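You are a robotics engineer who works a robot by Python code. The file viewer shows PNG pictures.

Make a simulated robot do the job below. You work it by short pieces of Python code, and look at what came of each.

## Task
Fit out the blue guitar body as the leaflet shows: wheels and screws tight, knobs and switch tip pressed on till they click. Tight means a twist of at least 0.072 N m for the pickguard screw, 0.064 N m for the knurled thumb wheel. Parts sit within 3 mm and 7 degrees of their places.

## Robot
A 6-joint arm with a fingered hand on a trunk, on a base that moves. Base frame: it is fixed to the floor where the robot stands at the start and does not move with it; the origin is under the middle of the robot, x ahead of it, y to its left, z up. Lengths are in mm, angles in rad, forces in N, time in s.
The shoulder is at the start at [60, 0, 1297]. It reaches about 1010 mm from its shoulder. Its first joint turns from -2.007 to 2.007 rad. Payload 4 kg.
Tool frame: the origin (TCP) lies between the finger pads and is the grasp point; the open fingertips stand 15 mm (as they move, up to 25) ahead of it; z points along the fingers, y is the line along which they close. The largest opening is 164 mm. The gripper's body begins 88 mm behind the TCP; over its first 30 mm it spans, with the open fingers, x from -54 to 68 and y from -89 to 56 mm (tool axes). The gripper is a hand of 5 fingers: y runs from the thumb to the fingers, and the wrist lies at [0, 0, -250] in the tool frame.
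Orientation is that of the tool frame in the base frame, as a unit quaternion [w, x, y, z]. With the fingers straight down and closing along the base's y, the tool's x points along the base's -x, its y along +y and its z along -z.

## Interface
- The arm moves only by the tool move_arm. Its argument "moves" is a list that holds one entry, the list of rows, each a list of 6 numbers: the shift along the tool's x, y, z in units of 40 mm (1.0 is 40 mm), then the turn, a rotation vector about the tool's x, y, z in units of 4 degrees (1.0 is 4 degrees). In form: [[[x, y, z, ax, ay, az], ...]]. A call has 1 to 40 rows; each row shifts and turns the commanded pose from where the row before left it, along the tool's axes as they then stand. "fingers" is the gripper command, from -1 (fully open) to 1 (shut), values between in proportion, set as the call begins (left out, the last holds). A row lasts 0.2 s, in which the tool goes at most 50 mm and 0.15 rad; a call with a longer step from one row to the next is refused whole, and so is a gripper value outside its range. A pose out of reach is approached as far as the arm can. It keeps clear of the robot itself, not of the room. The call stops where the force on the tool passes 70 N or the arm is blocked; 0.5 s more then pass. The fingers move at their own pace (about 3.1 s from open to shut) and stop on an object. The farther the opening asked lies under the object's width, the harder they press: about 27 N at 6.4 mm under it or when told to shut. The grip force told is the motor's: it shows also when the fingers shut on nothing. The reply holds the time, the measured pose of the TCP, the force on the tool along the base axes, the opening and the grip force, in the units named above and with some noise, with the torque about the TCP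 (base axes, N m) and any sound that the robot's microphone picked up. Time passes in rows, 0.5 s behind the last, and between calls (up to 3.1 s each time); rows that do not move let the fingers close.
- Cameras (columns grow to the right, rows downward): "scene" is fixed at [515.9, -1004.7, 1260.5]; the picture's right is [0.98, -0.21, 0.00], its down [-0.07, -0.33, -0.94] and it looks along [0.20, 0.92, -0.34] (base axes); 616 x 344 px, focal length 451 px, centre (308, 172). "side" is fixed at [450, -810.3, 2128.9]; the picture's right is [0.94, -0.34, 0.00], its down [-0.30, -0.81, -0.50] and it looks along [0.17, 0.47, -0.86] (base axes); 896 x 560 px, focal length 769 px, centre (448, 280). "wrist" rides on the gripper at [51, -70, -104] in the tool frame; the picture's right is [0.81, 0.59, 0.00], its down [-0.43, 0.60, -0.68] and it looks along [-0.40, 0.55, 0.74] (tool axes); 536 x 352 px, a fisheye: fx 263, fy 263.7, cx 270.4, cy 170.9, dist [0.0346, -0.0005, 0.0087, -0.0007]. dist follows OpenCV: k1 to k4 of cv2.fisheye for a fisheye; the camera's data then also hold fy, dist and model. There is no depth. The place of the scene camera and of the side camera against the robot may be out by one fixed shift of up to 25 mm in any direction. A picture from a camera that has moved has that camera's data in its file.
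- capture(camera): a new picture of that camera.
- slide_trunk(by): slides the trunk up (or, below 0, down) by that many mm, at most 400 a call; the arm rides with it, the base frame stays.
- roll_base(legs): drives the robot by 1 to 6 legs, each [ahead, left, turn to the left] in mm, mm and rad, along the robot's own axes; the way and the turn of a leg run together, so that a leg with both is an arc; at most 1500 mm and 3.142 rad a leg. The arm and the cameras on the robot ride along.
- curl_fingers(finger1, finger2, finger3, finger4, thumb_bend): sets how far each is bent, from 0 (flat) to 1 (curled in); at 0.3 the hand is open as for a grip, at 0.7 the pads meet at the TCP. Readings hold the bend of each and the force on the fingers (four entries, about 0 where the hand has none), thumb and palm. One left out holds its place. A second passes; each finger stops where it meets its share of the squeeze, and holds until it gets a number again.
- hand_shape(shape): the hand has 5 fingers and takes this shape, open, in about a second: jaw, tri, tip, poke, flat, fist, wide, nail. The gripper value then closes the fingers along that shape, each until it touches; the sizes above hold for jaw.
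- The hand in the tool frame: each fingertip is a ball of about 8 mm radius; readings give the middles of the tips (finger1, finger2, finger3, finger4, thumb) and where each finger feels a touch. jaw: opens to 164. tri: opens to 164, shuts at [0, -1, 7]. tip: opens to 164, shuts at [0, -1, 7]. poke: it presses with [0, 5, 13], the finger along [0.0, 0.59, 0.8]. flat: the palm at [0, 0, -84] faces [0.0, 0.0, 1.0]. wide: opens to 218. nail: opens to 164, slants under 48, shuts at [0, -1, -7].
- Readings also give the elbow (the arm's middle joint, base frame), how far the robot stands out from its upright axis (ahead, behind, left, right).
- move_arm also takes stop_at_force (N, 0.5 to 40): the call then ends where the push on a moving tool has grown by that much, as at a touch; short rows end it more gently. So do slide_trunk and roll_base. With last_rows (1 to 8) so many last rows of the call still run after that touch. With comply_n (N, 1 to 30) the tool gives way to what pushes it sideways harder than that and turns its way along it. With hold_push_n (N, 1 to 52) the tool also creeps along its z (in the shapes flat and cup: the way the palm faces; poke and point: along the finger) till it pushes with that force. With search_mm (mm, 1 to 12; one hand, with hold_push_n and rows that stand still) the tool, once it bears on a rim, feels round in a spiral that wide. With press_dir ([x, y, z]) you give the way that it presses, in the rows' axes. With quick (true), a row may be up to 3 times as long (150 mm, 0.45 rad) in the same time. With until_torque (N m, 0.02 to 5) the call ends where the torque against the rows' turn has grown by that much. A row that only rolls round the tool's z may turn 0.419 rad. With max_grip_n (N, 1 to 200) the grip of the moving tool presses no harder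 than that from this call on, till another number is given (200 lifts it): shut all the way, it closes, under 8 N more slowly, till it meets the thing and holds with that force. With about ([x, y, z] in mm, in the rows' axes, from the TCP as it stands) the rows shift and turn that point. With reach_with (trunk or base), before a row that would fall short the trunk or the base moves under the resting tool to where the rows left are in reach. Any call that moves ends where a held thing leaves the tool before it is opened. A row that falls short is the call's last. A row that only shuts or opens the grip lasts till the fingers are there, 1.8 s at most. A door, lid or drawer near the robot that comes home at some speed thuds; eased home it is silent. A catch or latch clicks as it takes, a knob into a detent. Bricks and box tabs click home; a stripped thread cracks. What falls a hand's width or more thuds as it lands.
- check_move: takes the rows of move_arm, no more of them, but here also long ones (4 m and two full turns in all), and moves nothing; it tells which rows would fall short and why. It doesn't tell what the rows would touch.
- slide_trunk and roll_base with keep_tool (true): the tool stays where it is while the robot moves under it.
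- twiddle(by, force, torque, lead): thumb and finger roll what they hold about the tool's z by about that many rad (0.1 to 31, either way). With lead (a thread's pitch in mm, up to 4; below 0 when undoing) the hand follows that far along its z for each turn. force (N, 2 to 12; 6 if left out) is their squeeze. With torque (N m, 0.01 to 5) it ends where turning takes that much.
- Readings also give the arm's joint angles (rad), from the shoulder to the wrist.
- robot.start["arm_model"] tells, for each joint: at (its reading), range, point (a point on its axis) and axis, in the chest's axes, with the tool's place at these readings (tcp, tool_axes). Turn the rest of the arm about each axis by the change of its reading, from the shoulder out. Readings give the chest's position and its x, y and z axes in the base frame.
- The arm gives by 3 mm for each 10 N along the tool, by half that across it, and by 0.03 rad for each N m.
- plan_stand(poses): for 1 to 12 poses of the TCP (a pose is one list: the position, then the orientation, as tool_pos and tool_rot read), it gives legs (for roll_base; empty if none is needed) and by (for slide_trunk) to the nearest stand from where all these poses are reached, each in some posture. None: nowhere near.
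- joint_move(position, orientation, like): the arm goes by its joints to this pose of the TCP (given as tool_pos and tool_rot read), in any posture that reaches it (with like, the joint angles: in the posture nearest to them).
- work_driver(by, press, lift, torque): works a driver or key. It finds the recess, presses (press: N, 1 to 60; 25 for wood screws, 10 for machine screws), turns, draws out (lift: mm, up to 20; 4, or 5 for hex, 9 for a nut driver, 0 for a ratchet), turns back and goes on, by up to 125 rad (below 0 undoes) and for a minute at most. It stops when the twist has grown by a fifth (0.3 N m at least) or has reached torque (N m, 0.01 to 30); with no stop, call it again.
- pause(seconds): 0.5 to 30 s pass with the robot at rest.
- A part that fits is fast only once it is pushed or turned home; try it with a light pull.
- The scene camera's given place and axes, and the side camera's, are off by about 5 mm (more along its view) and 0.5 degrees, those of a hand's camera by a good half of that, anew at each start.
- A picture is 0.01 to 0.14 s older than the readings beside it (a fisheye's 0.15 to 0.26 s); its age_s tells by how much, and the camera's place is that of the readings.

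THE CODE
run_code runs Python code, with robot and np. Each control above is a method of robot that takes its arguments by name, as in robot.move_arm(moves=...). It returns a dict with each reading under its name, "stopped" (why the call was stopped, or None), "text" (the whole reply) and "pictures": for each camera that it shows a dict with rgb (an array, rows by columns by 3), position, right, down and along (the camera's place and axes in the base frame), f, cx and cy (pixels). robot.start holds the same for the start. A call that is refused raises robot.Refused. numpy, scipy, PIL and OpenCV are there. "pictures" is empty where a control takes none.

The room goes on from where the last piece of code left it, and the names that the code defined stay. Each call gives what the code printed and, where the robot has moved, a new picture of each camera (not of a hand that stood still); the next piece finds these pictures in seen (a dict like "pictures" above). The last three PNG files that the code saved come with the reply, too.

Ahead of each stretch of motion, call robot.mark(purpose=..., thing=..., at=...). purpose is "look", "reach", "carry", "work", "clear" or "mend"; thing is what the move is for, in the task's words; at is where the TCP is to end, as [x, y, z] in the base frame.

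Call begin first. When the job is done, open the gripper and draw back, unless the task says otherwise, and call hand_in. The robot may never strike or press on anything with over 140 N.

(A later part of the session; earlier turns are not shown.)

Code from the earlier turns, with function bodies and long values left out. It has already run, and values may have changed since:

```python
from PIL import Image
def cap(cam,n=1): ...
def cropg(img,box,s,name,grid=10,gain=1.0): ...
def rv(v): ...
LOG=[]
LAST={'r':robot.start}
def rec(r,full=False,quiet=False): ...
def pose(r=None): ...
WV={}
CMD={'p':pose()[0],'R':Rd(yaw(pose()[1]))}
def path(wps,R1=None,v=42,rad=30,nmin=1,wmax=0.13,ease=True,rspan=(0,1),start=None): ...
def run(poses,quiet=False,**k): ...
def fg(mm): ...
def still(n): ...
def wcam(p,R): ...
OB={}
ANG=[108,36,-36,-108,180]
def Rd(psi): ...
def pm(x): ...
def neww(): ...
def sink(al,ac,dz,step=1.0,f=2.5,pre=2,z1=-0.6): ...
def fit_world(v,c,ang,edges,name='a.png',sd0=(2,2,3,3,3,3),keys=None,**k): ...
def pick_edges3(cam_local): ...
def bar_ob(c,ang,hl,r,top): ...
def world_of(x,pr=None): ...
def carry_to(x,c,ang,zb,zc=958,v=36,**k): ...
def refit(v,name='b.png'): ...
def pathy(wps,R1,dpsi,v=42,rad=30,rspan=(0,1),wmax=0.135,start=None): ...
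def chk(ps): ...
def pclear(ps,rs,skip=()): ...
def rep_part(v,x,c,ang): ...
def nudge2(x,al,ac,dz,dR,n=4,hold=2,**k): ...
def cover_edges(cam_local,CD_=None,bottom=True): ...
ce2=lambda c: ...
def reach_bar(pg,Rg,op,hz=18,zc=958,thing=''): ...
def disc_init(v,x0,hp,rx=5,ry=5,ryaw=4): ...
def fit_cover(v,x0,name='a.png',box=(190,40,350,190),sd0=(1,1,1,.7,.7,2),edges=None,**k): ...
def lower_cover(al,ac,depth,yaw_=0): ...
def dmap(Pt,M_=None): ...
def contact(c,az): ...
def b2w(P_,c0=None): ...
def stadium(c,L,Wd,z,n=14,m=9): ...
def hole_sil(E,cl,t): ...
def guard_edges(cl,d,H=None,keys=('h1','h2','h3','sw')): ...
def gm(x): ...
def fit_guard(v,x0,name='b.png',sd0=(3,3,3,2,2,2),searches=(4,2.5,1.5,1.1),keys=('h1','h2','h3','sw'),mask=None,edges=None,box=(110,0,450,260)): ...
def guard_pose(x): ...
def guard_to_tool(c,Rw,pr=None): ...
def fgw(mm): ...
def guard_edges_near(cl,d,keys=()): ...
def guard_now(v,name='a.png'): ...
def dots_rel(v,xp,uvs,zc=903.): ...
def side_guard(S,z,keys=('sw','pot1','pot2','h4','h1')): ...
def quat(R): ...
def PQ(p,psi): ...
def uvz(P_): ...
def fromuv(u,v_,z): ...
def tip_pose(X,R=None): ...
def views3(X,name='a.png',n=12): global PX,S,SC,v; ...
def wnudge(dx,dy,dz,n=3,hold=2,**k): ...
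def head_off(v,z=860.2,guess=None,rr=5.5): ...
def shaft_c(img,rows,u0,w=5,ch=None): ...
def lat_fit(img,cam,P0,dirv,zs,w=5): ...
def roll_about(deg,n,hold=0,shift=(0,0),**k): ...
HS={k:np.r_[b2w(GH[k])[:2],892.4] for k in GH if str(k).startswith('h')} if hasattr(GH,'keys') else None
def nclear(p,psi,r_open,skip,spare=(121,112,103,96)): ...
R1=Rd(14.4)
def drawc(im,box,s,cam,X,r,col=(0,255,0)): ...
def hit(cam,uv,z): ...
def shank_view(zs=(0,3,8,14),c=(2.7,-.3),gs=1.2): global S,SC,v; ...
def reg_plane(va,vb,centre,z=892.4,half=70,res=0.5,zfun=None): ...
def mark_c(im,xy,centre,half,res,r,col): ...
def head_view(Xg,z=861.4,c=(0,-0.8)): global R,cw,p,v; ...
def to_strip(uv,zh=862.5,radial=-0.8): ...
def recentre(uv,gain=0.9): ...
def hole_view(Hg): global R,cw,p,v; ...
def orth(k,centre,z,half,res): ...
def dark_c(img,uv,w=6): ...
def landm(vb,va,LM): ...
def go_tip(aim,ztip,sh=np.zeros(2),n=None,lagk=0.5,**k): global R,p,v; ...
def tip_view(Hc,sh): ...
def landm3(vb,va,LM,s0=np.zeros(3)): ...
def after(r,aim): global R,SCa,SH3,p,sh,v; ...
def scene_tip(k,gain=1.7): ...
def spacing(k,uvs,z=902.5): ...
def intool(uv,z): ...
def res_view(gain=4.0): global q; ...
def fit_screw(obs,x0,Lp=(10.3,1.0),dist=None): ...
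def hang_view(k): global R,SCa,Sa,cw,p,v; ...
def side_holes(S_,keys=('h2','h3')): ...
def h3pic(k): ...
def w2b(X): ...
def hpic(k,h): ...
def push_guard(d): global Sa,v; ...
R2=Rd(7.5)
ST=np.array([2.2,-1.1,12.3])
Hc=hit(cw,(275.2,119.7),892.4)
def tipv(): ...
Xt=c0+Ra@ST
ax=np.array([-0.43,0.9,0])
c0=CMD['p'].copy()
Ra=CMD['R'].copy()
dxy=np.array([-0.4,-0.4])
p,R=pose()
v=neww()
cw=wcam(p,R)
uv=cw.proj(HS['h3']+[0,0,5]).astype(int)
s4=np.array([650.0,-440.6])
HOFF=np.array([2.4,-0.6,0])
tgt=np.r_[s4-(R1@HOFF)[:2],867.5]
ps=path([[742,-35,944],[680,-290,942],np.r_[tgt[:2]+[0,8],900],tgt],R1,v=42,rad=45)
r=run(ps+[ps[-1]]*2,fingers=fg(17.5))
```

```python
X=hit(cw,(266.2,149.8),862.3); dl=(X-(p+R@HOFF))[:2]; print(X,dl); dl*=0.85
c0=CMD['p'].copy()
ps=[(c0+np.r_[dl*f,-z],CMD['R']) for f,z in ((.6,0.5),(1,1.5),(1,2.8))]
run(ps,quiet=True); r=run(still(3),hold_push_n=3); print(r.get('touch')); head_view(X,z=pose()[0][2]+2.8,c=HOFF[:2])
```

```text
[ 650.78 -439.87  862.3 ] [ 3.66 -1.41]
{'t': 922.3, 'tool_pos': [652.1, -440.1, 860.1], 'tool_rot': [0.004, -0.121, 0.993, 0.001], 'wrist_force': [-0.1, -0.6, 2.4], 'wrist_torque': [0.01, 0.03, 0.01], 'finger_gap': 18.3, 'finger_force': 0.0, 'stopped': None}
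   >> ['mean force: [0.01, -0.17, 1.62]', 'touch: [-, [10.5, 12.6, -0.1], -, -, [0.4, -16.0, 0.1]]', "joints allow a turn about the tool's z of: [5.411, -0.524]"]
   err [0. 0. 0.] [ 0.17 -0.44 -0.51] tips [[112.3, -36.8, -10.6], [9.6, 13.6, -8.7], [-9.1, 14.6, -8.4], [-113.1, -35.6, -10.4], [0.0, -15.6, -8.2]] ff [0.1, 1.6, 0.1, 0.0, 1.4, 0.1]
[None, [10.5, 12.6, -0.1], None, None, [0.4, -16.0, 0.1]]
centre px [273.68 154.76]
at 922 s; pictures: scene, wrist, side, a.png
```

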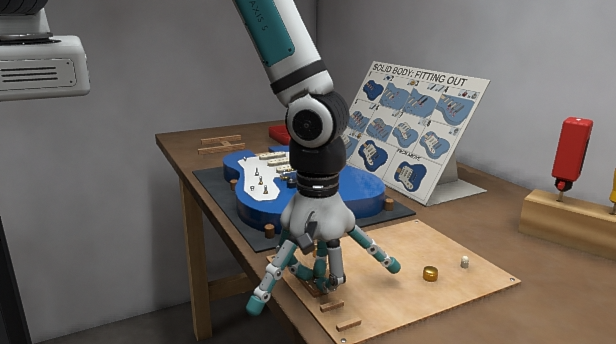

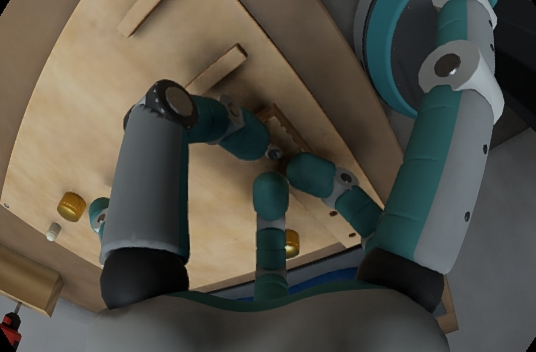

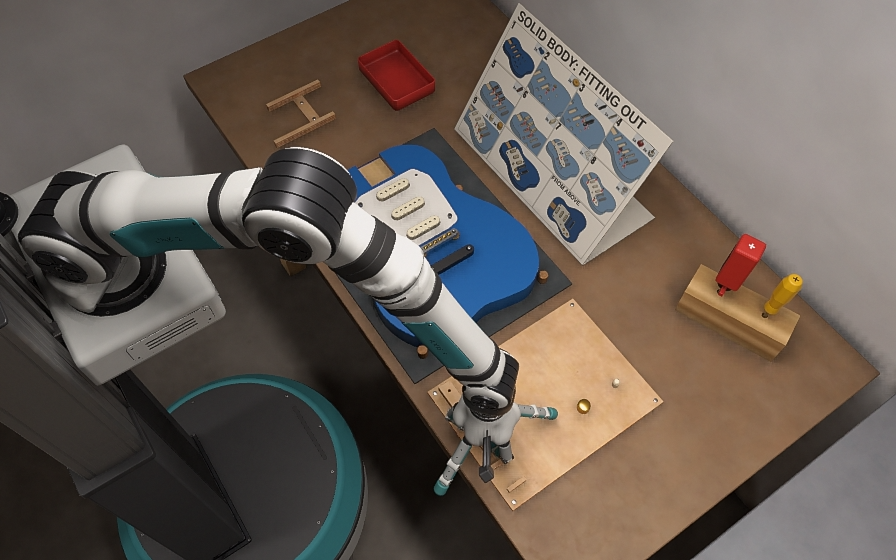

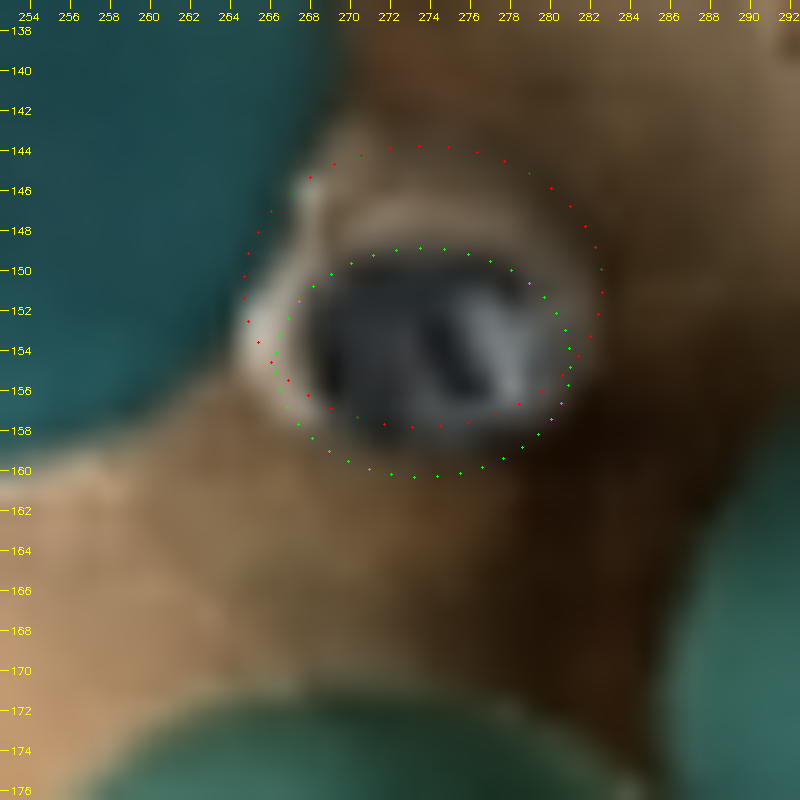

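```python
r=run(still(6),fingers=1,max_grip_n=5,hold_push_n=3); print(r.get('touch'))
head_view(pose()[0],z=pose()[0][2]+2.8,c=(2.5,-0.5))
```

```text
{'t': 924.0, 'tool_pos': [653.1, -439.7, 860.2], 'tool_rot': [0.003, -0.121, 0.993, 0.002], 'wrist_force': [0.5, 0.6, 2.0], 'wrist_torque': [0.0, 0.01, 0.03], 'finger_gap': 5.5, 'finger_force': 3.4, 'stopped': None}
   >> ['mean force: [0.54, 0.76, 3.43]', 'touch: [-, -, -, -, [2.9, -6.0, -2.3]]', "joints allow a turn about the tool's z of: [5.411, -0.524]"]
   err [0. 0. 0.] [ 0.27 -0.31 -0.51] tips [[105.0, -33.3, -4.5], [7.2, 8.3, -6.8], [-5.1, 4.6, -8.0], [-103.7, -32.5, -3.2], [0.3, -10.4, -7.4]] ff [0.1, 0.0, 0.0, 0.0, 2.7, 0.1]
[None, None, None, None, [2.9, -6.0, -2.3]]
centre px [273.96 154.79]
at 924 s; pictures: scene, wrist, side, a.png
```

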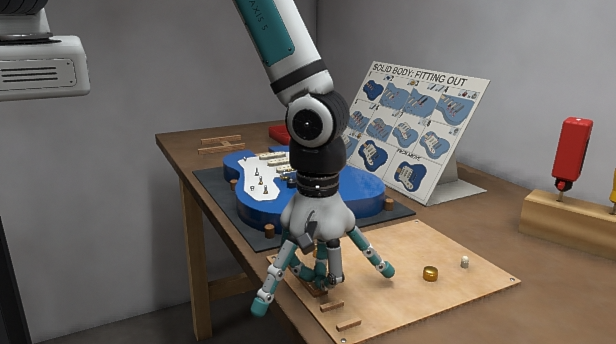

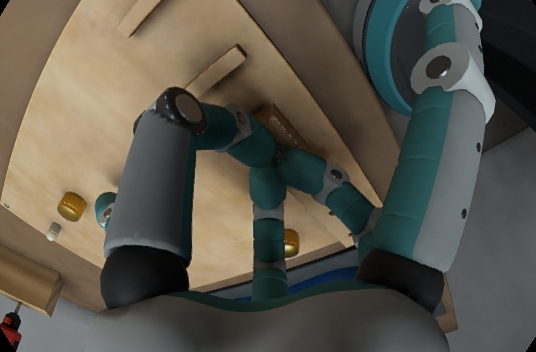

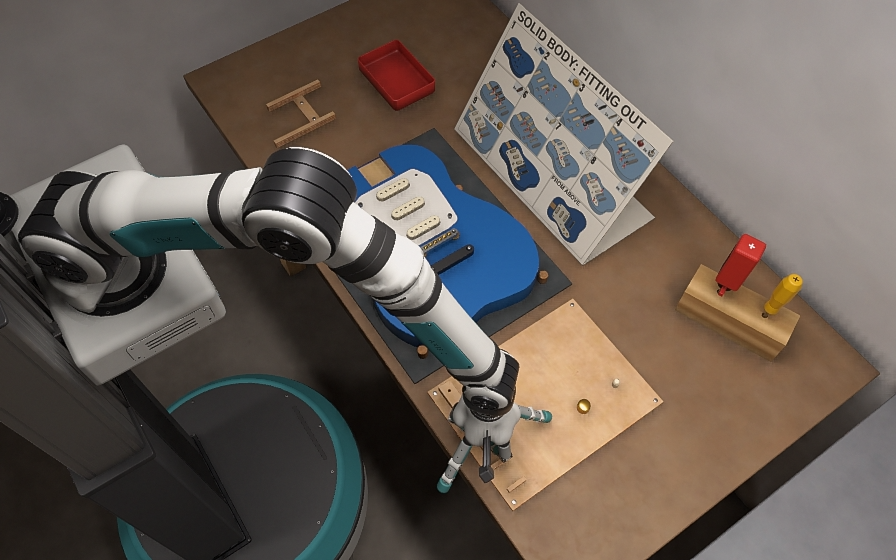

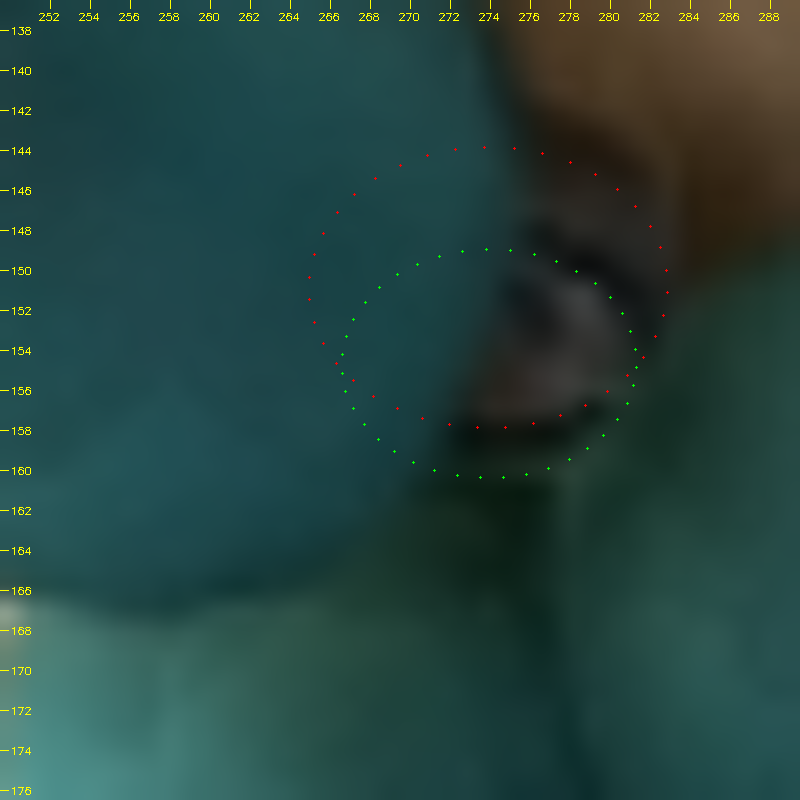

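```python
robot.mark(purpose='carry',thing='pickguard screw',at=[float(x) for x in np.r_[HS['h2'][:2],901]])
c0=CMD['p'].copy()
ps=[(c0+[0,0,z],R1) for z in (0,0,3,7,12,19,28,36)]
r=run(ps); print(r.get('touch'))
shank_view(zs=(0,6,12.5),c=(2.7,-1.0),gs=1.3)
cw=wcam(p,R)
im=cropg(WV[v]['f32'],(262,122,292,162),18,None,grid=2,gain=2.2); box=(262,122)
drawc(im,box,18,cw,p+R@ST,2.1,(255,0,0)); drawc(im,box,18,cw,p+R@[2.9,-1.2,1.5],4.75,(0,255,0))
Image.fromarray(im).save('b.png')
```

```text
{'t': 925.7, 'tool_pos': [652.6, -439.9, 871.4], 'tool_rot': [0.003, -0.121, 0.993, 0.002], 'wrist_force': [-0.3, 0.3, 0.6], 'wrist_torque': [0.02, -0.02, -0.02], 'finger_gap': 0.0, 'finger_force': 3.0, 'stopped': 'stopped in row 6: the held thing left the tool; the commanded pose is now the measured one'}
   >> ["joints allow a turn about the tool's z of: [5.411, -0.524]", 'stopped in row 6: the held thing left the tool; the commanded pose is now the measured one']
   err [0. 0. 0.] [ 0.27 -0.31 -0.51] tips [[112.2, -37.0, -11.9], [6.4, 5.5, -2.5], [-6.0, 2.9, -3.6], [-110.1, -35.9, -7.9], [-0.2, -8.7, -6.0]] ff [0.1, 0.1, 0.0, 0.1, 0.1, 0.0]
None
[315.82 283.29] [483.5  437.19] [273.41 135.22]
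at 926 s; pictures: scene, wrist, side, a.png, b.png
```

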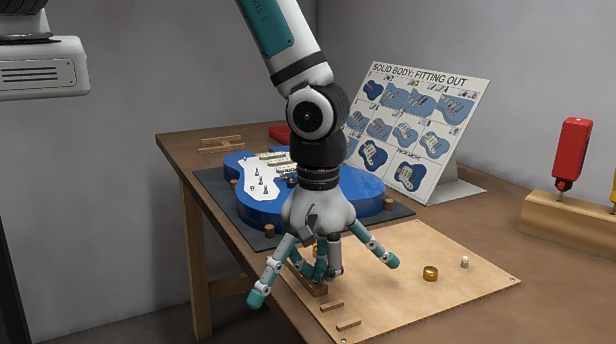

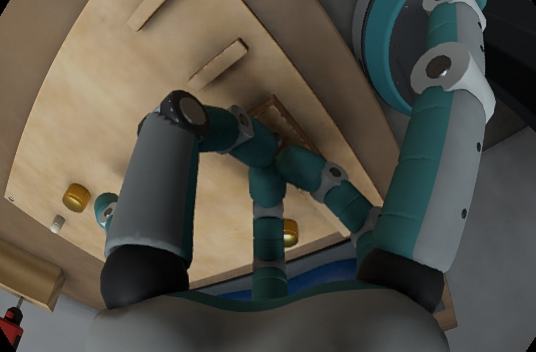

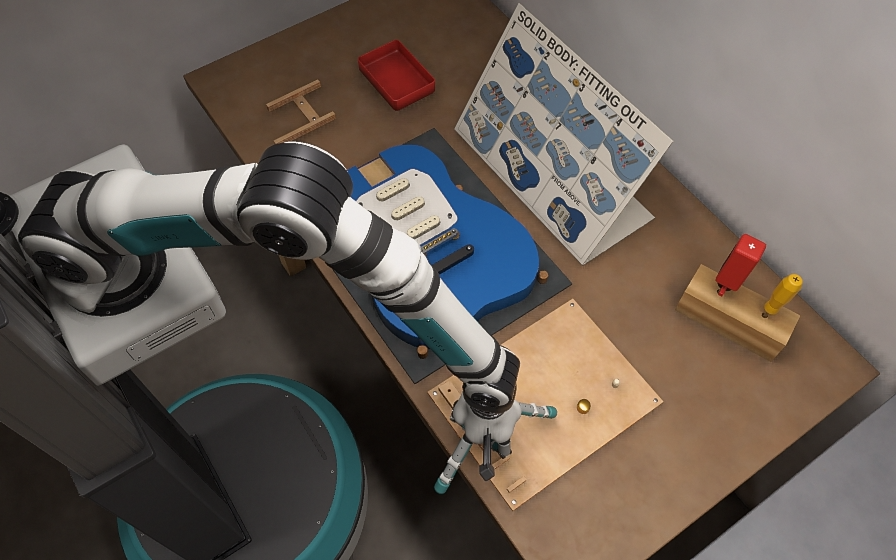

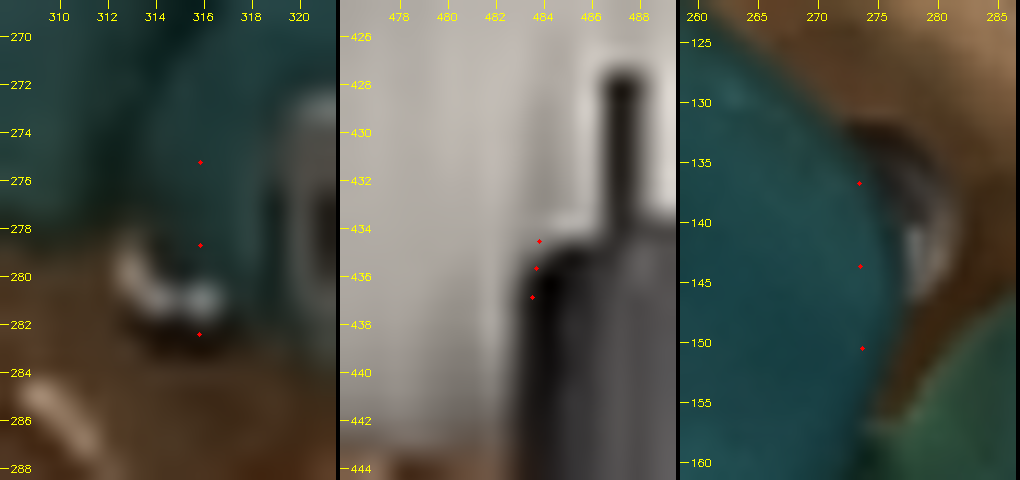

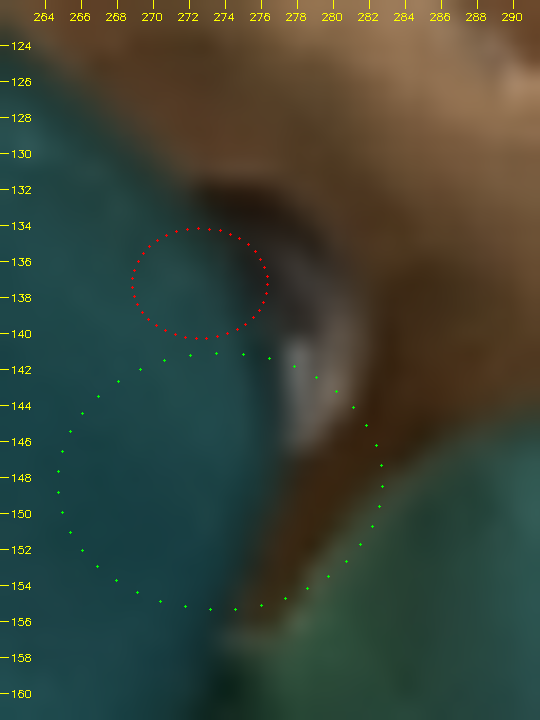

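```python
robot.mark(purpose='mend',thing='pickguard screw',at=[652.5,-439.5,860])
X=hit(cw,(273.4,138.4),859.2); HO=np.array([2.5,-1.6,0]); dl=(X-(p+R@HO))[:2]; print(X,dl); dl*=0.8
CMD['R']=R1; c0=CMD['p'].copy()
ps=[(c0+np.r_[dl*f,-z],R1) for f,z in ((.5,1),(1,3.5),(1,7),(1,9.5),(1,11))]
run(ps,quiet=True,fingers=fg(17),max_grip_n=200); r=run(still(3),hold_push_n=4); print(r.get('touch')); head_view(X,z=pose()[0][2]+2.8,c=HOFF[:2])
```

```text
[ 648.19 -447.97  859.2 ] [-2.87 -6.12]
{'t': 928.1, 'tool_pos': [650.1, -442.9, 859.7], 'tool_rot': [0.004, -0.121, 0.993, 0.002], 'wrist_force': [-0.9, -1.8, 3.0], 'wrist_torque': [-0.04, 0.05, 0.03], 'finger_gap': 17.8, 'finger_force': 0.2, 'stopped': None}
   >> ['mean force: [-0.41, 0.27, 3.7]', 'touch: [-, [9.9, 13.0, 0.2], [-10.3, 14.2, 0.0], -, [1.9, -12.5, -0.4]]', "joints allow a turn about the tool's z of: [5.411, -0.524]"]
   err [0. 0. 0.] [ 0.28 -0.43 -0.51] tips [[112.8, -36.6, -10.3], [10.3, 12.9, -8.0], [-11.1, 13.7, -7.8], [-111.8, -36.8, -9.7], [0.1, -14.7, -8.5]] ff [0.0, 1.2, 0.3, 0.1, 2.3, 0.0]
[None, [9.9, 13.0, 0.2], [-10.3, 14.2, 0.0], None, [1.9, -12.5, -0.4]]
centre px [273.68 154.77]
at 928 s; pictures: scene, wrist, side, a.png
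```

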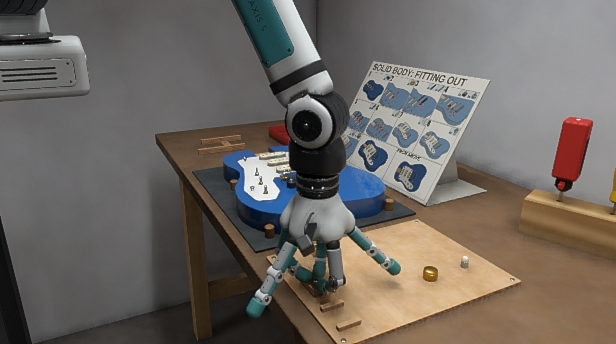

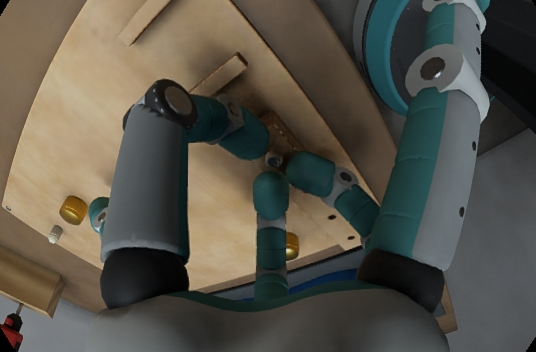

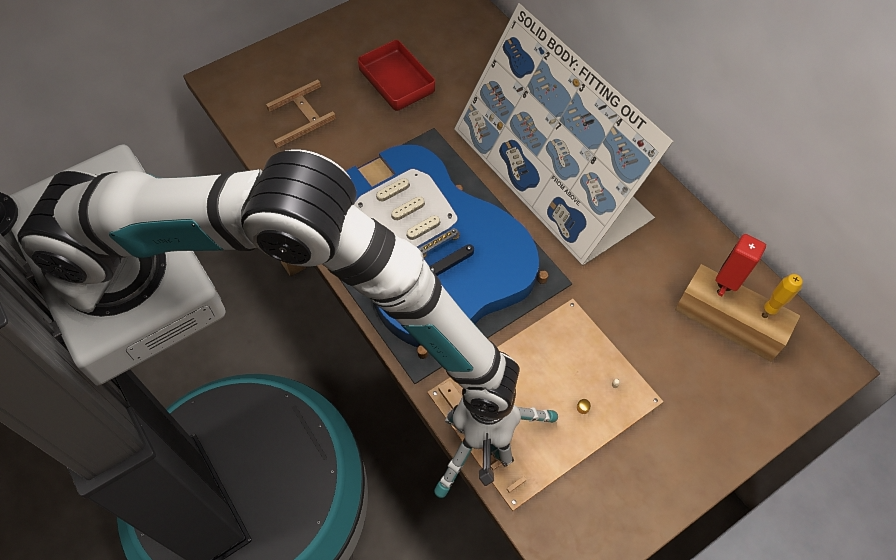

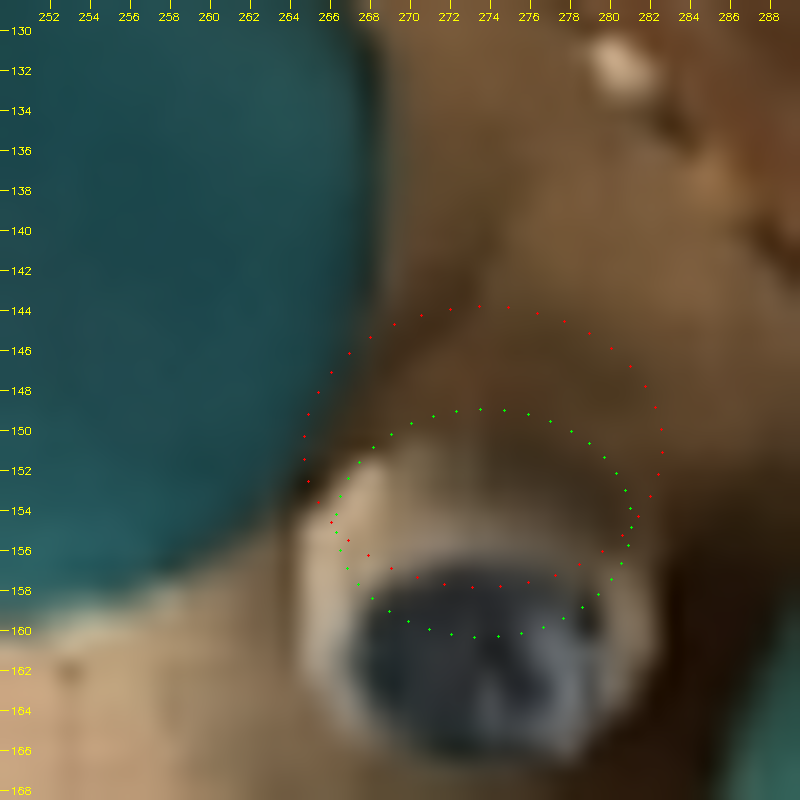

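```python
X=hit(cw,(273.4,162.0),p[2]+2.8); HO=np.array([2.6,-1.4,0]); dl=(X-(p+R@HO))[:2]; print(dl); dl*=0.85
c0=CMD['p'].copy()
r=run([(c0+np.r_[dl*f,0],R1) for f in (.4,.8,1,1)],hold_push_n=3.5); print(r.get('touch')); head_view(X,z=pose()[0][2]+2.8,c=HOFF[:2])
```

```text
[1.98 5.34]
{'t': 929.2, 'tool_pos': [652.0, -439.1, 860.2], 'tool_rot': [0.003, -0.121, 0.993, 0.002], 'wrist_force': [-0.2, -1.6, 3.7], 'wrist_torque': [0.02, 0.01, -0.01], 'finger_gap': 16.8, 'finger_force': 0.0, 'stopped': None}
   >> ['touch: [-, [9.9, 13.0, 0.2], [-8.6, 13.0, 0.3], -, [0.4, -16.6, -0.3]]', "joints allow a turn about the tool's z of: [5.411, -0.524]"]
   err [0. 0. 0.] [ 0.27 -0.31 -0.51] tips [[112.8, -36.6, -10.3], [10.3, 12.9, -8.0], [-9.3, 13.4, -7.5], [-111.8, -36.8, -9.7], [0.4, -15.5, -7.1]] ff [0.1, 1.1, 0.8, 0.0, 1.6, 0.0]
[None, [9.9, 13.0, 0.2], [-8.6, 13.0, 0.3], None, [0.4, -16.6, -0.3]]
centre px [273.69 154.76]
at 929 s; pictures: scene, wrist, side, a.png
```

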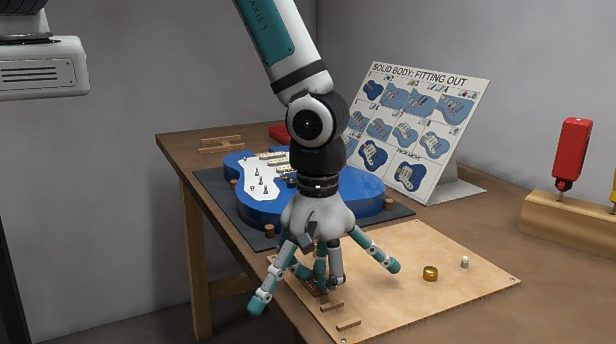

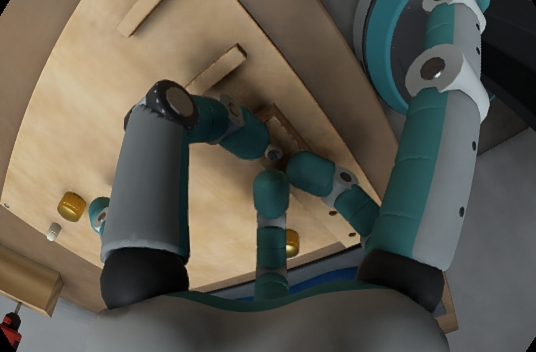

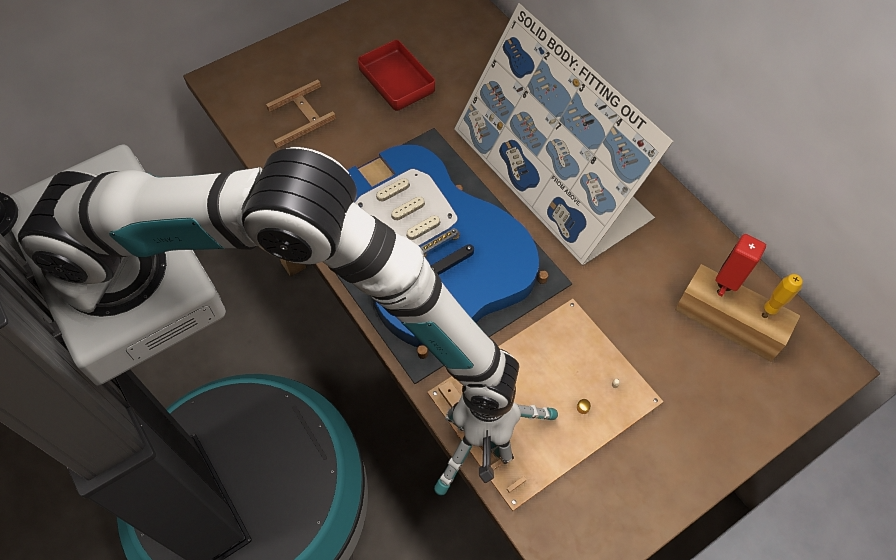

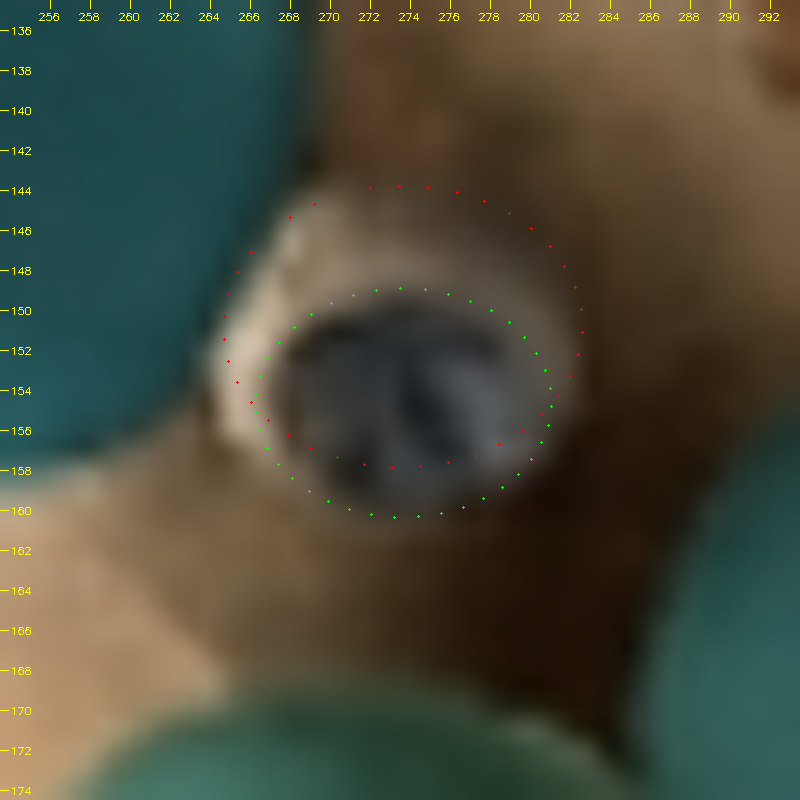

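```python
dl=(R1@np.array([-0.3,-0.6,0]))[:2]; c0=CMD['p'].copy()
r=run([(c0+np.r_[dl,0],R1)]*7,fingers=1,max_grip_n=5,hold_push_n=4); print(r.get('touch'))
head_view(pose()[0],z=pose()[0][2]+2.8,c=(2.5,-0.5))
```

```text
{'t': 931.1, 'tool_pos': [652.1, -439.1, 860.4], 'tool_rot': [0.003, -0.121, 0.993, 0.002], 'wrist_force': [-1.1, -2.0, 3.8], 'wrist_torque': [0.0, -0.02, 0.0], 'finger_gap': 5.3, 'finger_force': 5.4, 'stopped': None}
   >> ['mean force: [-0.27, -0.24, 3.68]', 'touch: [-, [4.9, 2.8, -2.4], [-0.1, 2.5, -4.0], -, [3.5, -6.4, -2.9]]', "joints allow a turn about the tool's z of: [5.411, -0.524]"]
   err [0. 0. 0.] [ 0.27 -0.31 -0.51] tips [[99.9, -32.6, -0.1], [7.2, 7.9, -6.6], [-5.5, 5.2, -8.8], [-100.0, -33.7, -0.4], [0.6, -11.3, -7.8]] ff [0.0, 5.2, 1.0, 0.0, 5.6, 0.0]
[None, [4.9, 2.8, -2.4], [-0.1, 2.5, -4.0], None, [3.5, -6.4, -2.9]]
centre px [273.96 154.79]
at 931 s; pictures: scene, wrist, side, a.png
```

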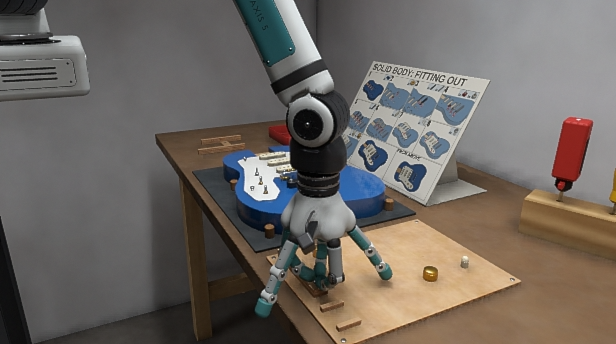

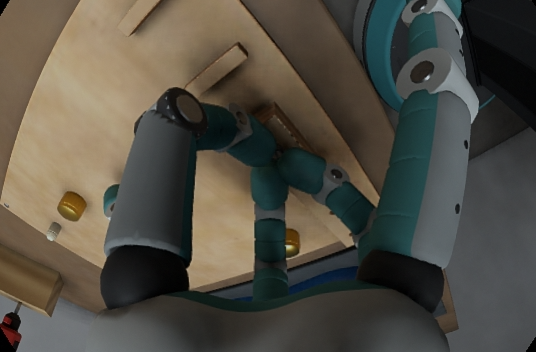

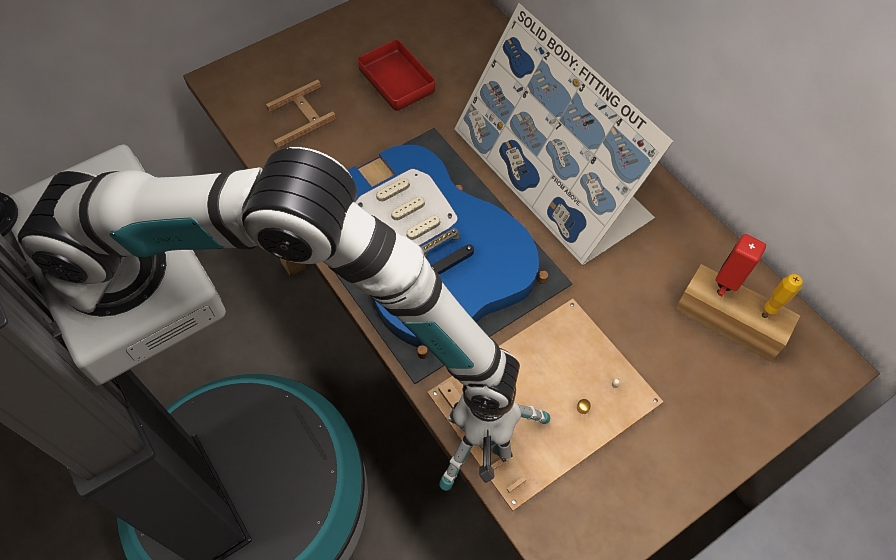

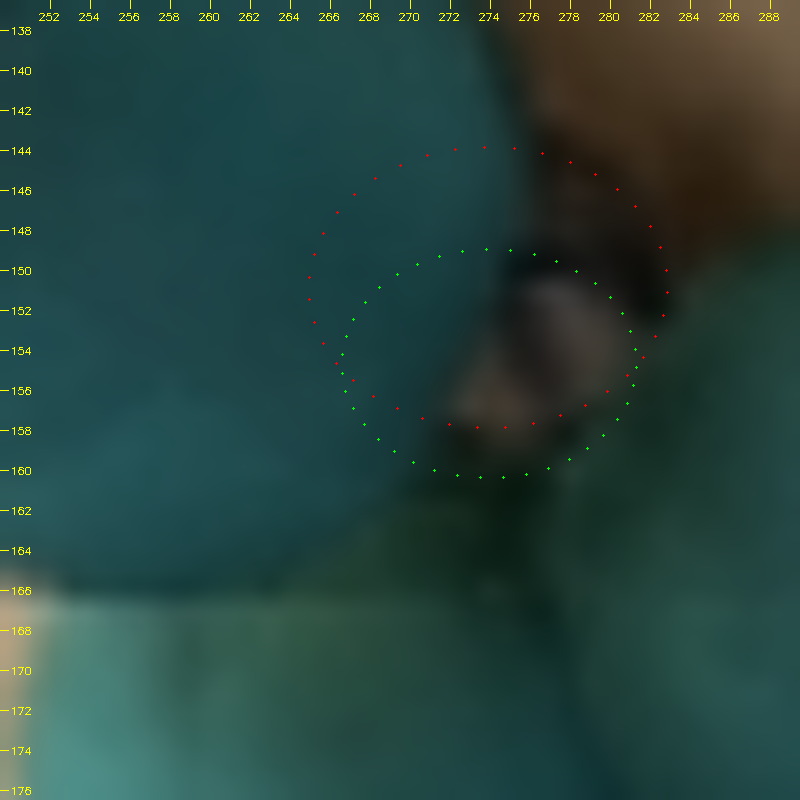

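```python
R2=rv(np.array([0,1.,0])*np.radians(1.6))@Rd(-18); ST=np.array([2.2,-1.1,12.0])
robot.mark(purpose='carry',thing='pickguard screw',at=[float(x) for x in np.r_[HS['h2'][:2],900]])
c0=CMD['p'].copy()
ps=[(c0+[0,0,z],R1) for z in (3,7,12,19)]
tgt=np.r_[HS['h2'][:2]-(R2@ST)[:2]-[1.5,-1.0],919]
ps+=path([c0+[0,0,55],[680,-270,942],np.r_[tgt[:2]+[0,-12],942],tgt],R2,v=44,rad=35,start=ps[-1])
print(len(ps)); r=run(ps+[ps[-1]]*2); print(r.get('touch'))
hole_view(HS['h2']); vref=v
```

```text
20
{'t': 934.3, 'tool_pos': [687.8, -190.3, 944.7], 'tool_rot': [-0.002, 0.018, 1.0, -0.002], 'wrist_force': [0.9, -0.2, 0.0], 'wrist_torque': [0.0, 0.0, -0.03], 'finger_gap': 0.3, 'finger_force': 4.4, 'stopped': 'stopped in row 14: the held thing left the tool; the commanded pose is now the measured one'}
   >> ["joints allow a turn about the tool's z of: [4.538, -1.396]", 'stopped in row 14: the held thing left the tool; the commanded pose is now the measured one']
   err [0. 0. 0.] [ -0.26   0.2  -16.46] tips [[108.7, -34.2, -7.4], [4.6, 4.9, -4.3], [-4.7, 4.5, -3.9], [-111.5, -37.2, -10.1], [0.0, -8.3, -6.2]] ff [0.1, 0.0, 0.1, 0.0, 0.1, 0.1]
None
hole px [379.84 266.19] tip [ 685.51 -191.37  932.71]
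at 934 s; pictures: scene, wrist, side, a.png, b.png
```

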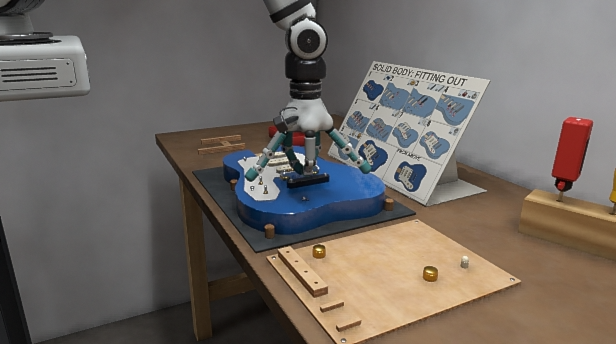

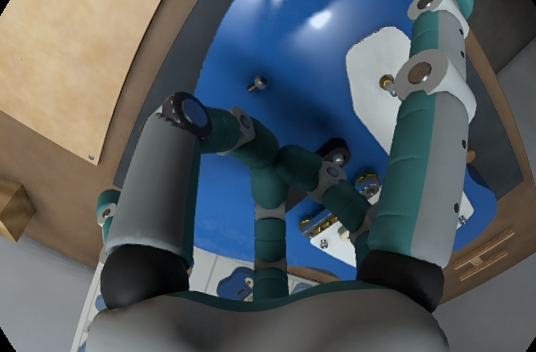

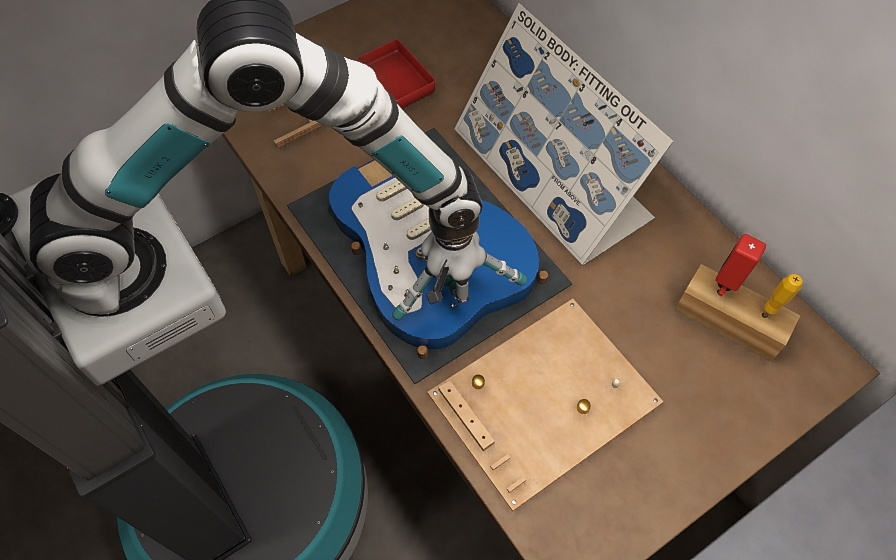

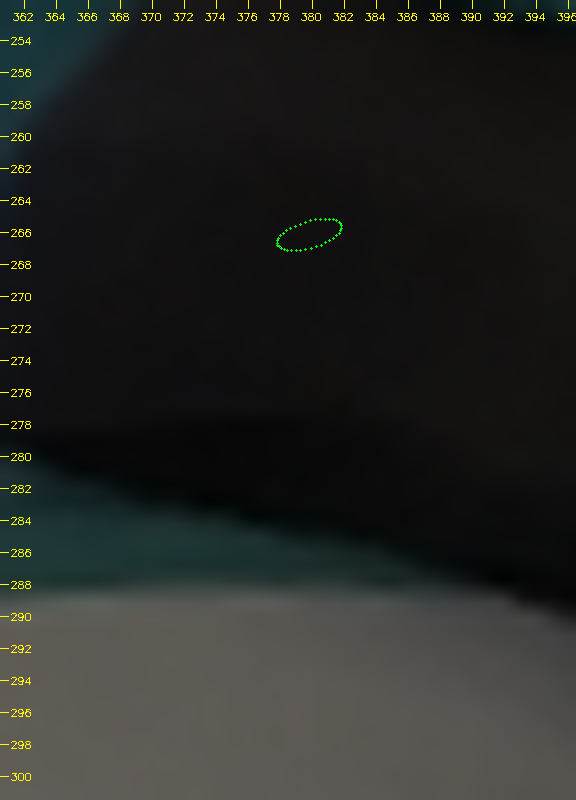

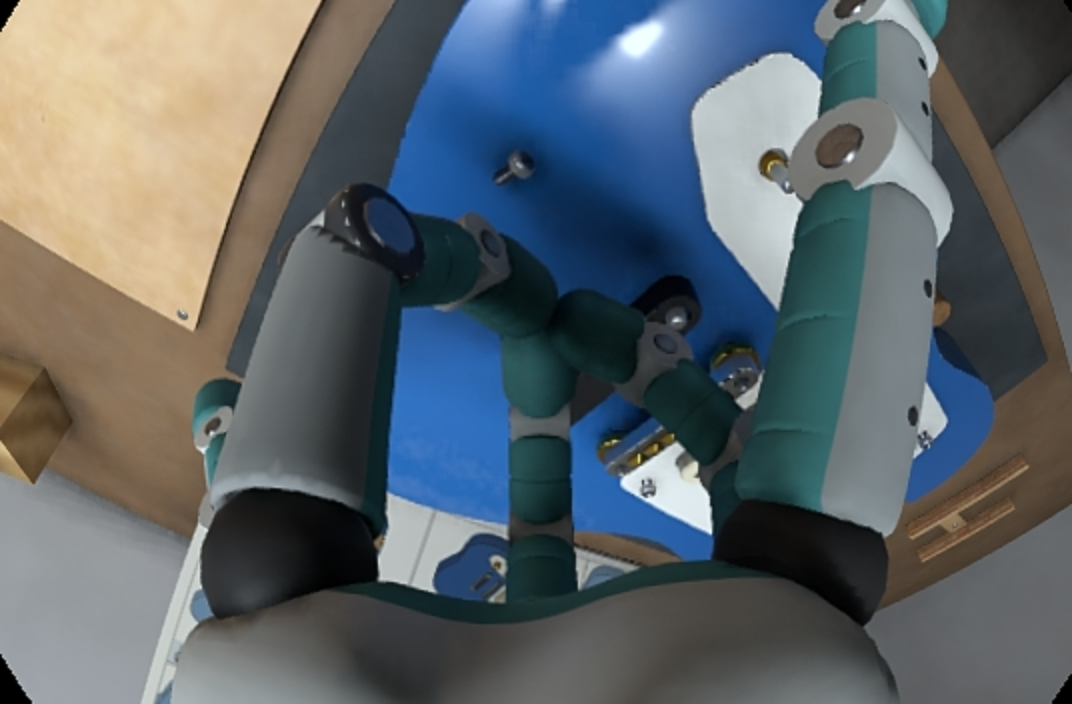

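```python
p,R=pose(); CMD['p'],CMD['R']=p.copy(),R.copy()
vL=neww(); cw=wcam(p,R); S=cap('side',24); SC=cap('scene',24)
cropg(WV[vL]['f32'],(238,66,278,100),24,'a.png',grid=2,gain=1.6)
print(ANG)
seen_=set()
for l in LOG:
    if 'bend' in l and 'fingertips' in l:
        for i in range(5):
            b=l['bend'][i] if isinstance(l['bend'],(list,tuple)) else None
            if b is None: continue
            key=(i,round(b*20)/20)
            if key not in seen_ and l.get('shape')!='nail' and i in (0,1,4):
                seen_.add(key); t=l['fingertips'][i]; print(i,b,l.get('shape'),'r %.1f z %.1f'%(np.hypot(t[0],t[1]),t[2]))
print(LAST['r']['text'])
```

```text
[108, 36, -36, -108, 180]
0 0.3 jaw r 89.6 z 6.6
1 0.3 jaw r 90.0 z 7.4
4 0.3 jaw r 90.1 z 7.1
0 0.0 tip r 117.0 z -11.1
1 0.63 tip r 23.6 z 7.1
4 0.63 tip r 22.7 z 7.0
0 0.2 tip r 100.3 z 1.6
0 0.24 tip r 97.3 z 2.8
0 0.16 fingers r 106.7 z -2.8
4 0.69 fingers r 16.6 z 8.7
0 0.03 fingers r 117.0 z -10.4
1 0.62 fingers r 19.1 z 10.9
0 0.09 tip r 114.9 z -7.1
4 0.73 fingers r 3.6 z 4.0
1 0.57 fingers r 29.7 z 14.9
4 0.61 fingers r 23.2 z 5.4
1 0.68 tip r 12.3 z 7.7
1 0.73 fingers r 12.3 z -8.3
0 0.65 jaw r 19.5 z 5.6
0 0.69 jaw r 8.1 z 8.1
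1 0.0 wide r 117.0 z -11.0
4 0.0 wide r 117.2 z -13.2
1 0.23 wide r 99.8 z 1.0
4 0.22 wide r 97.0 z 1.4
1 0.22 fingers r 100.2 z 0.7
4 0.14 fingers r 96.2 z 3.5
4 0.09 jaw r 90.1 z 5.4
0 0.51 jaw r 48.2 z 7.4
1 0.5 jaw r 48.2 z 7.3
4 0.5 jaw r 47.6 z 6.6
0 0.57 jaw r 35.3 z 6.6
4 0.57 jaw r 35.5 z 7.0
0 0.62 jaw r 25.9 z 5.1
t: 934.3
tool_pos: [687.8, -190.3, 944.7]
tool_rot: [-0.002, 0.018, 1.0, -0.002]
wrist_force: [0.9, -0.2, 0.0]
wrist_torque: [0.0, 0.0, -0.03]
finger_gap: 0.3
finger_force: 4.4
shape: nail
bend: [0.08, 0.74, 0.74, 0.0, 0.65]
finger forces: [0.1, 0.0, 0.1, 0.0, 0.1, 0.1]
fingertips: [[108.7, -34.2, -7.4], [4.6, 4.9, -4.3], [-4.7, 4.5, -3.9], [-111.5, -37.2, -10.1], [0.0, -8.3, -6.2]]
joint angles: [0.342, 0.735, 0.0, 1.911, -0.014, 0.499, -1.62]
elbow: [464.2, -164.7, 1530.8]
joints allow a turn about the tool's z of: [4.538, -1.396]
trunk travel left (down, up): [-825.0, 165.0]
robot x, y, heading: [137.3, -154.1, 0.24]
stands out: [634.0, 351.0, 315.0, 308.0]
chest position: [141.8, -154.0, 1296.9]
chest axes: [[0.9702, 0.2424, -0.0011], [-0.2424, 0.9702, 0.0008], [0.0013, -0.0006, 1.0]]
stopped in row 14: the held thing left the tool; the commanded pose is now the measured one
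at 934 s; pictures: a.png
```

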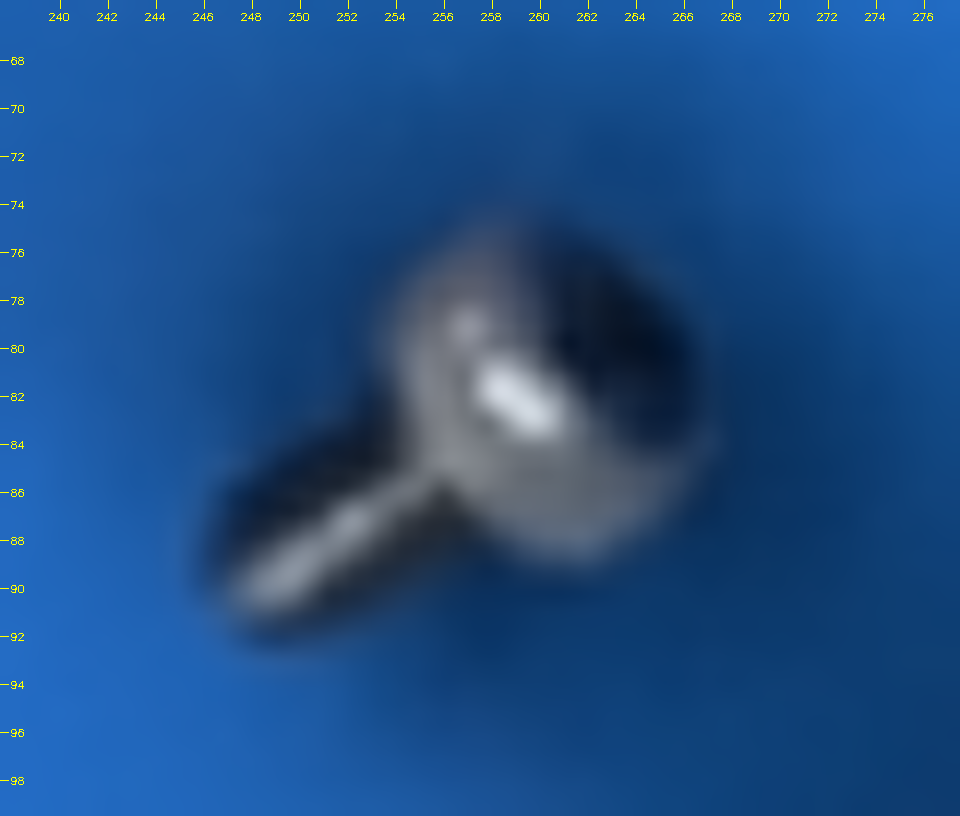

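```python
Hd=hit(cw,(260.3,81.7),894.8); Tp=hit(cw,(247.8,89.2),892.2); print(Hd,Tp,np.linalg.norm(Tp-Hd),np.degrees(np.arctan2(*(Tp-Hd)[1::-1])))
print('px per mm',np.linalg.norm(cw.proj(Hd+[0,1,0])-cw.proj(Hd)),np.linalg.norm(cw.proj(Hd+[1,0,0])-cw.proj(Hd)))
robot.mark(purpose='mend',thing='pickguard screw',at=[float(x) for x in p])
r=rec(robot.curl_fingers(finger2=0.52,thumb_bend=0.52,finger3=1.0)); print(r['fingertips'],r['bend'],r['finger forces'])
```

```text
[ 680.71 -209.78  894.8 ] [ 691.34 -210.01  892.2 ] 10.942114471610532 -1.2767751982990756
px per mm 1.4875266301791494 1.5002017905029508
{'t': 936.3, 'tool_pos': [686.7, -188.3, 944.8], 'tool_rot': [-0.004, 0.017, 1.0, -0.004], 'wrist_force': [0.0, 0.0, -1.2], 'wrist_torque': [0.03, 0.0, 0.03], 'finger_gap': 90.7, 'finger_force': 0.1, 'stopped': None}
   >> ['mean force: [-0.07, 0.11, -0.01]']
[[105.1, -34.2, -3.3], [14.9, 20.5, 3.4], [3.7, -5.4, -19.0], [-106.2, -35.1, -6.2], [0.0, -20.9, -5.3]] [0.12, 0.62, 0.84, 0.11, 0.58] [0.0, 0.0, 0.1, 0.0, 0.0, 0.0]
at 936 s; pictures: scene, wrist, side
```

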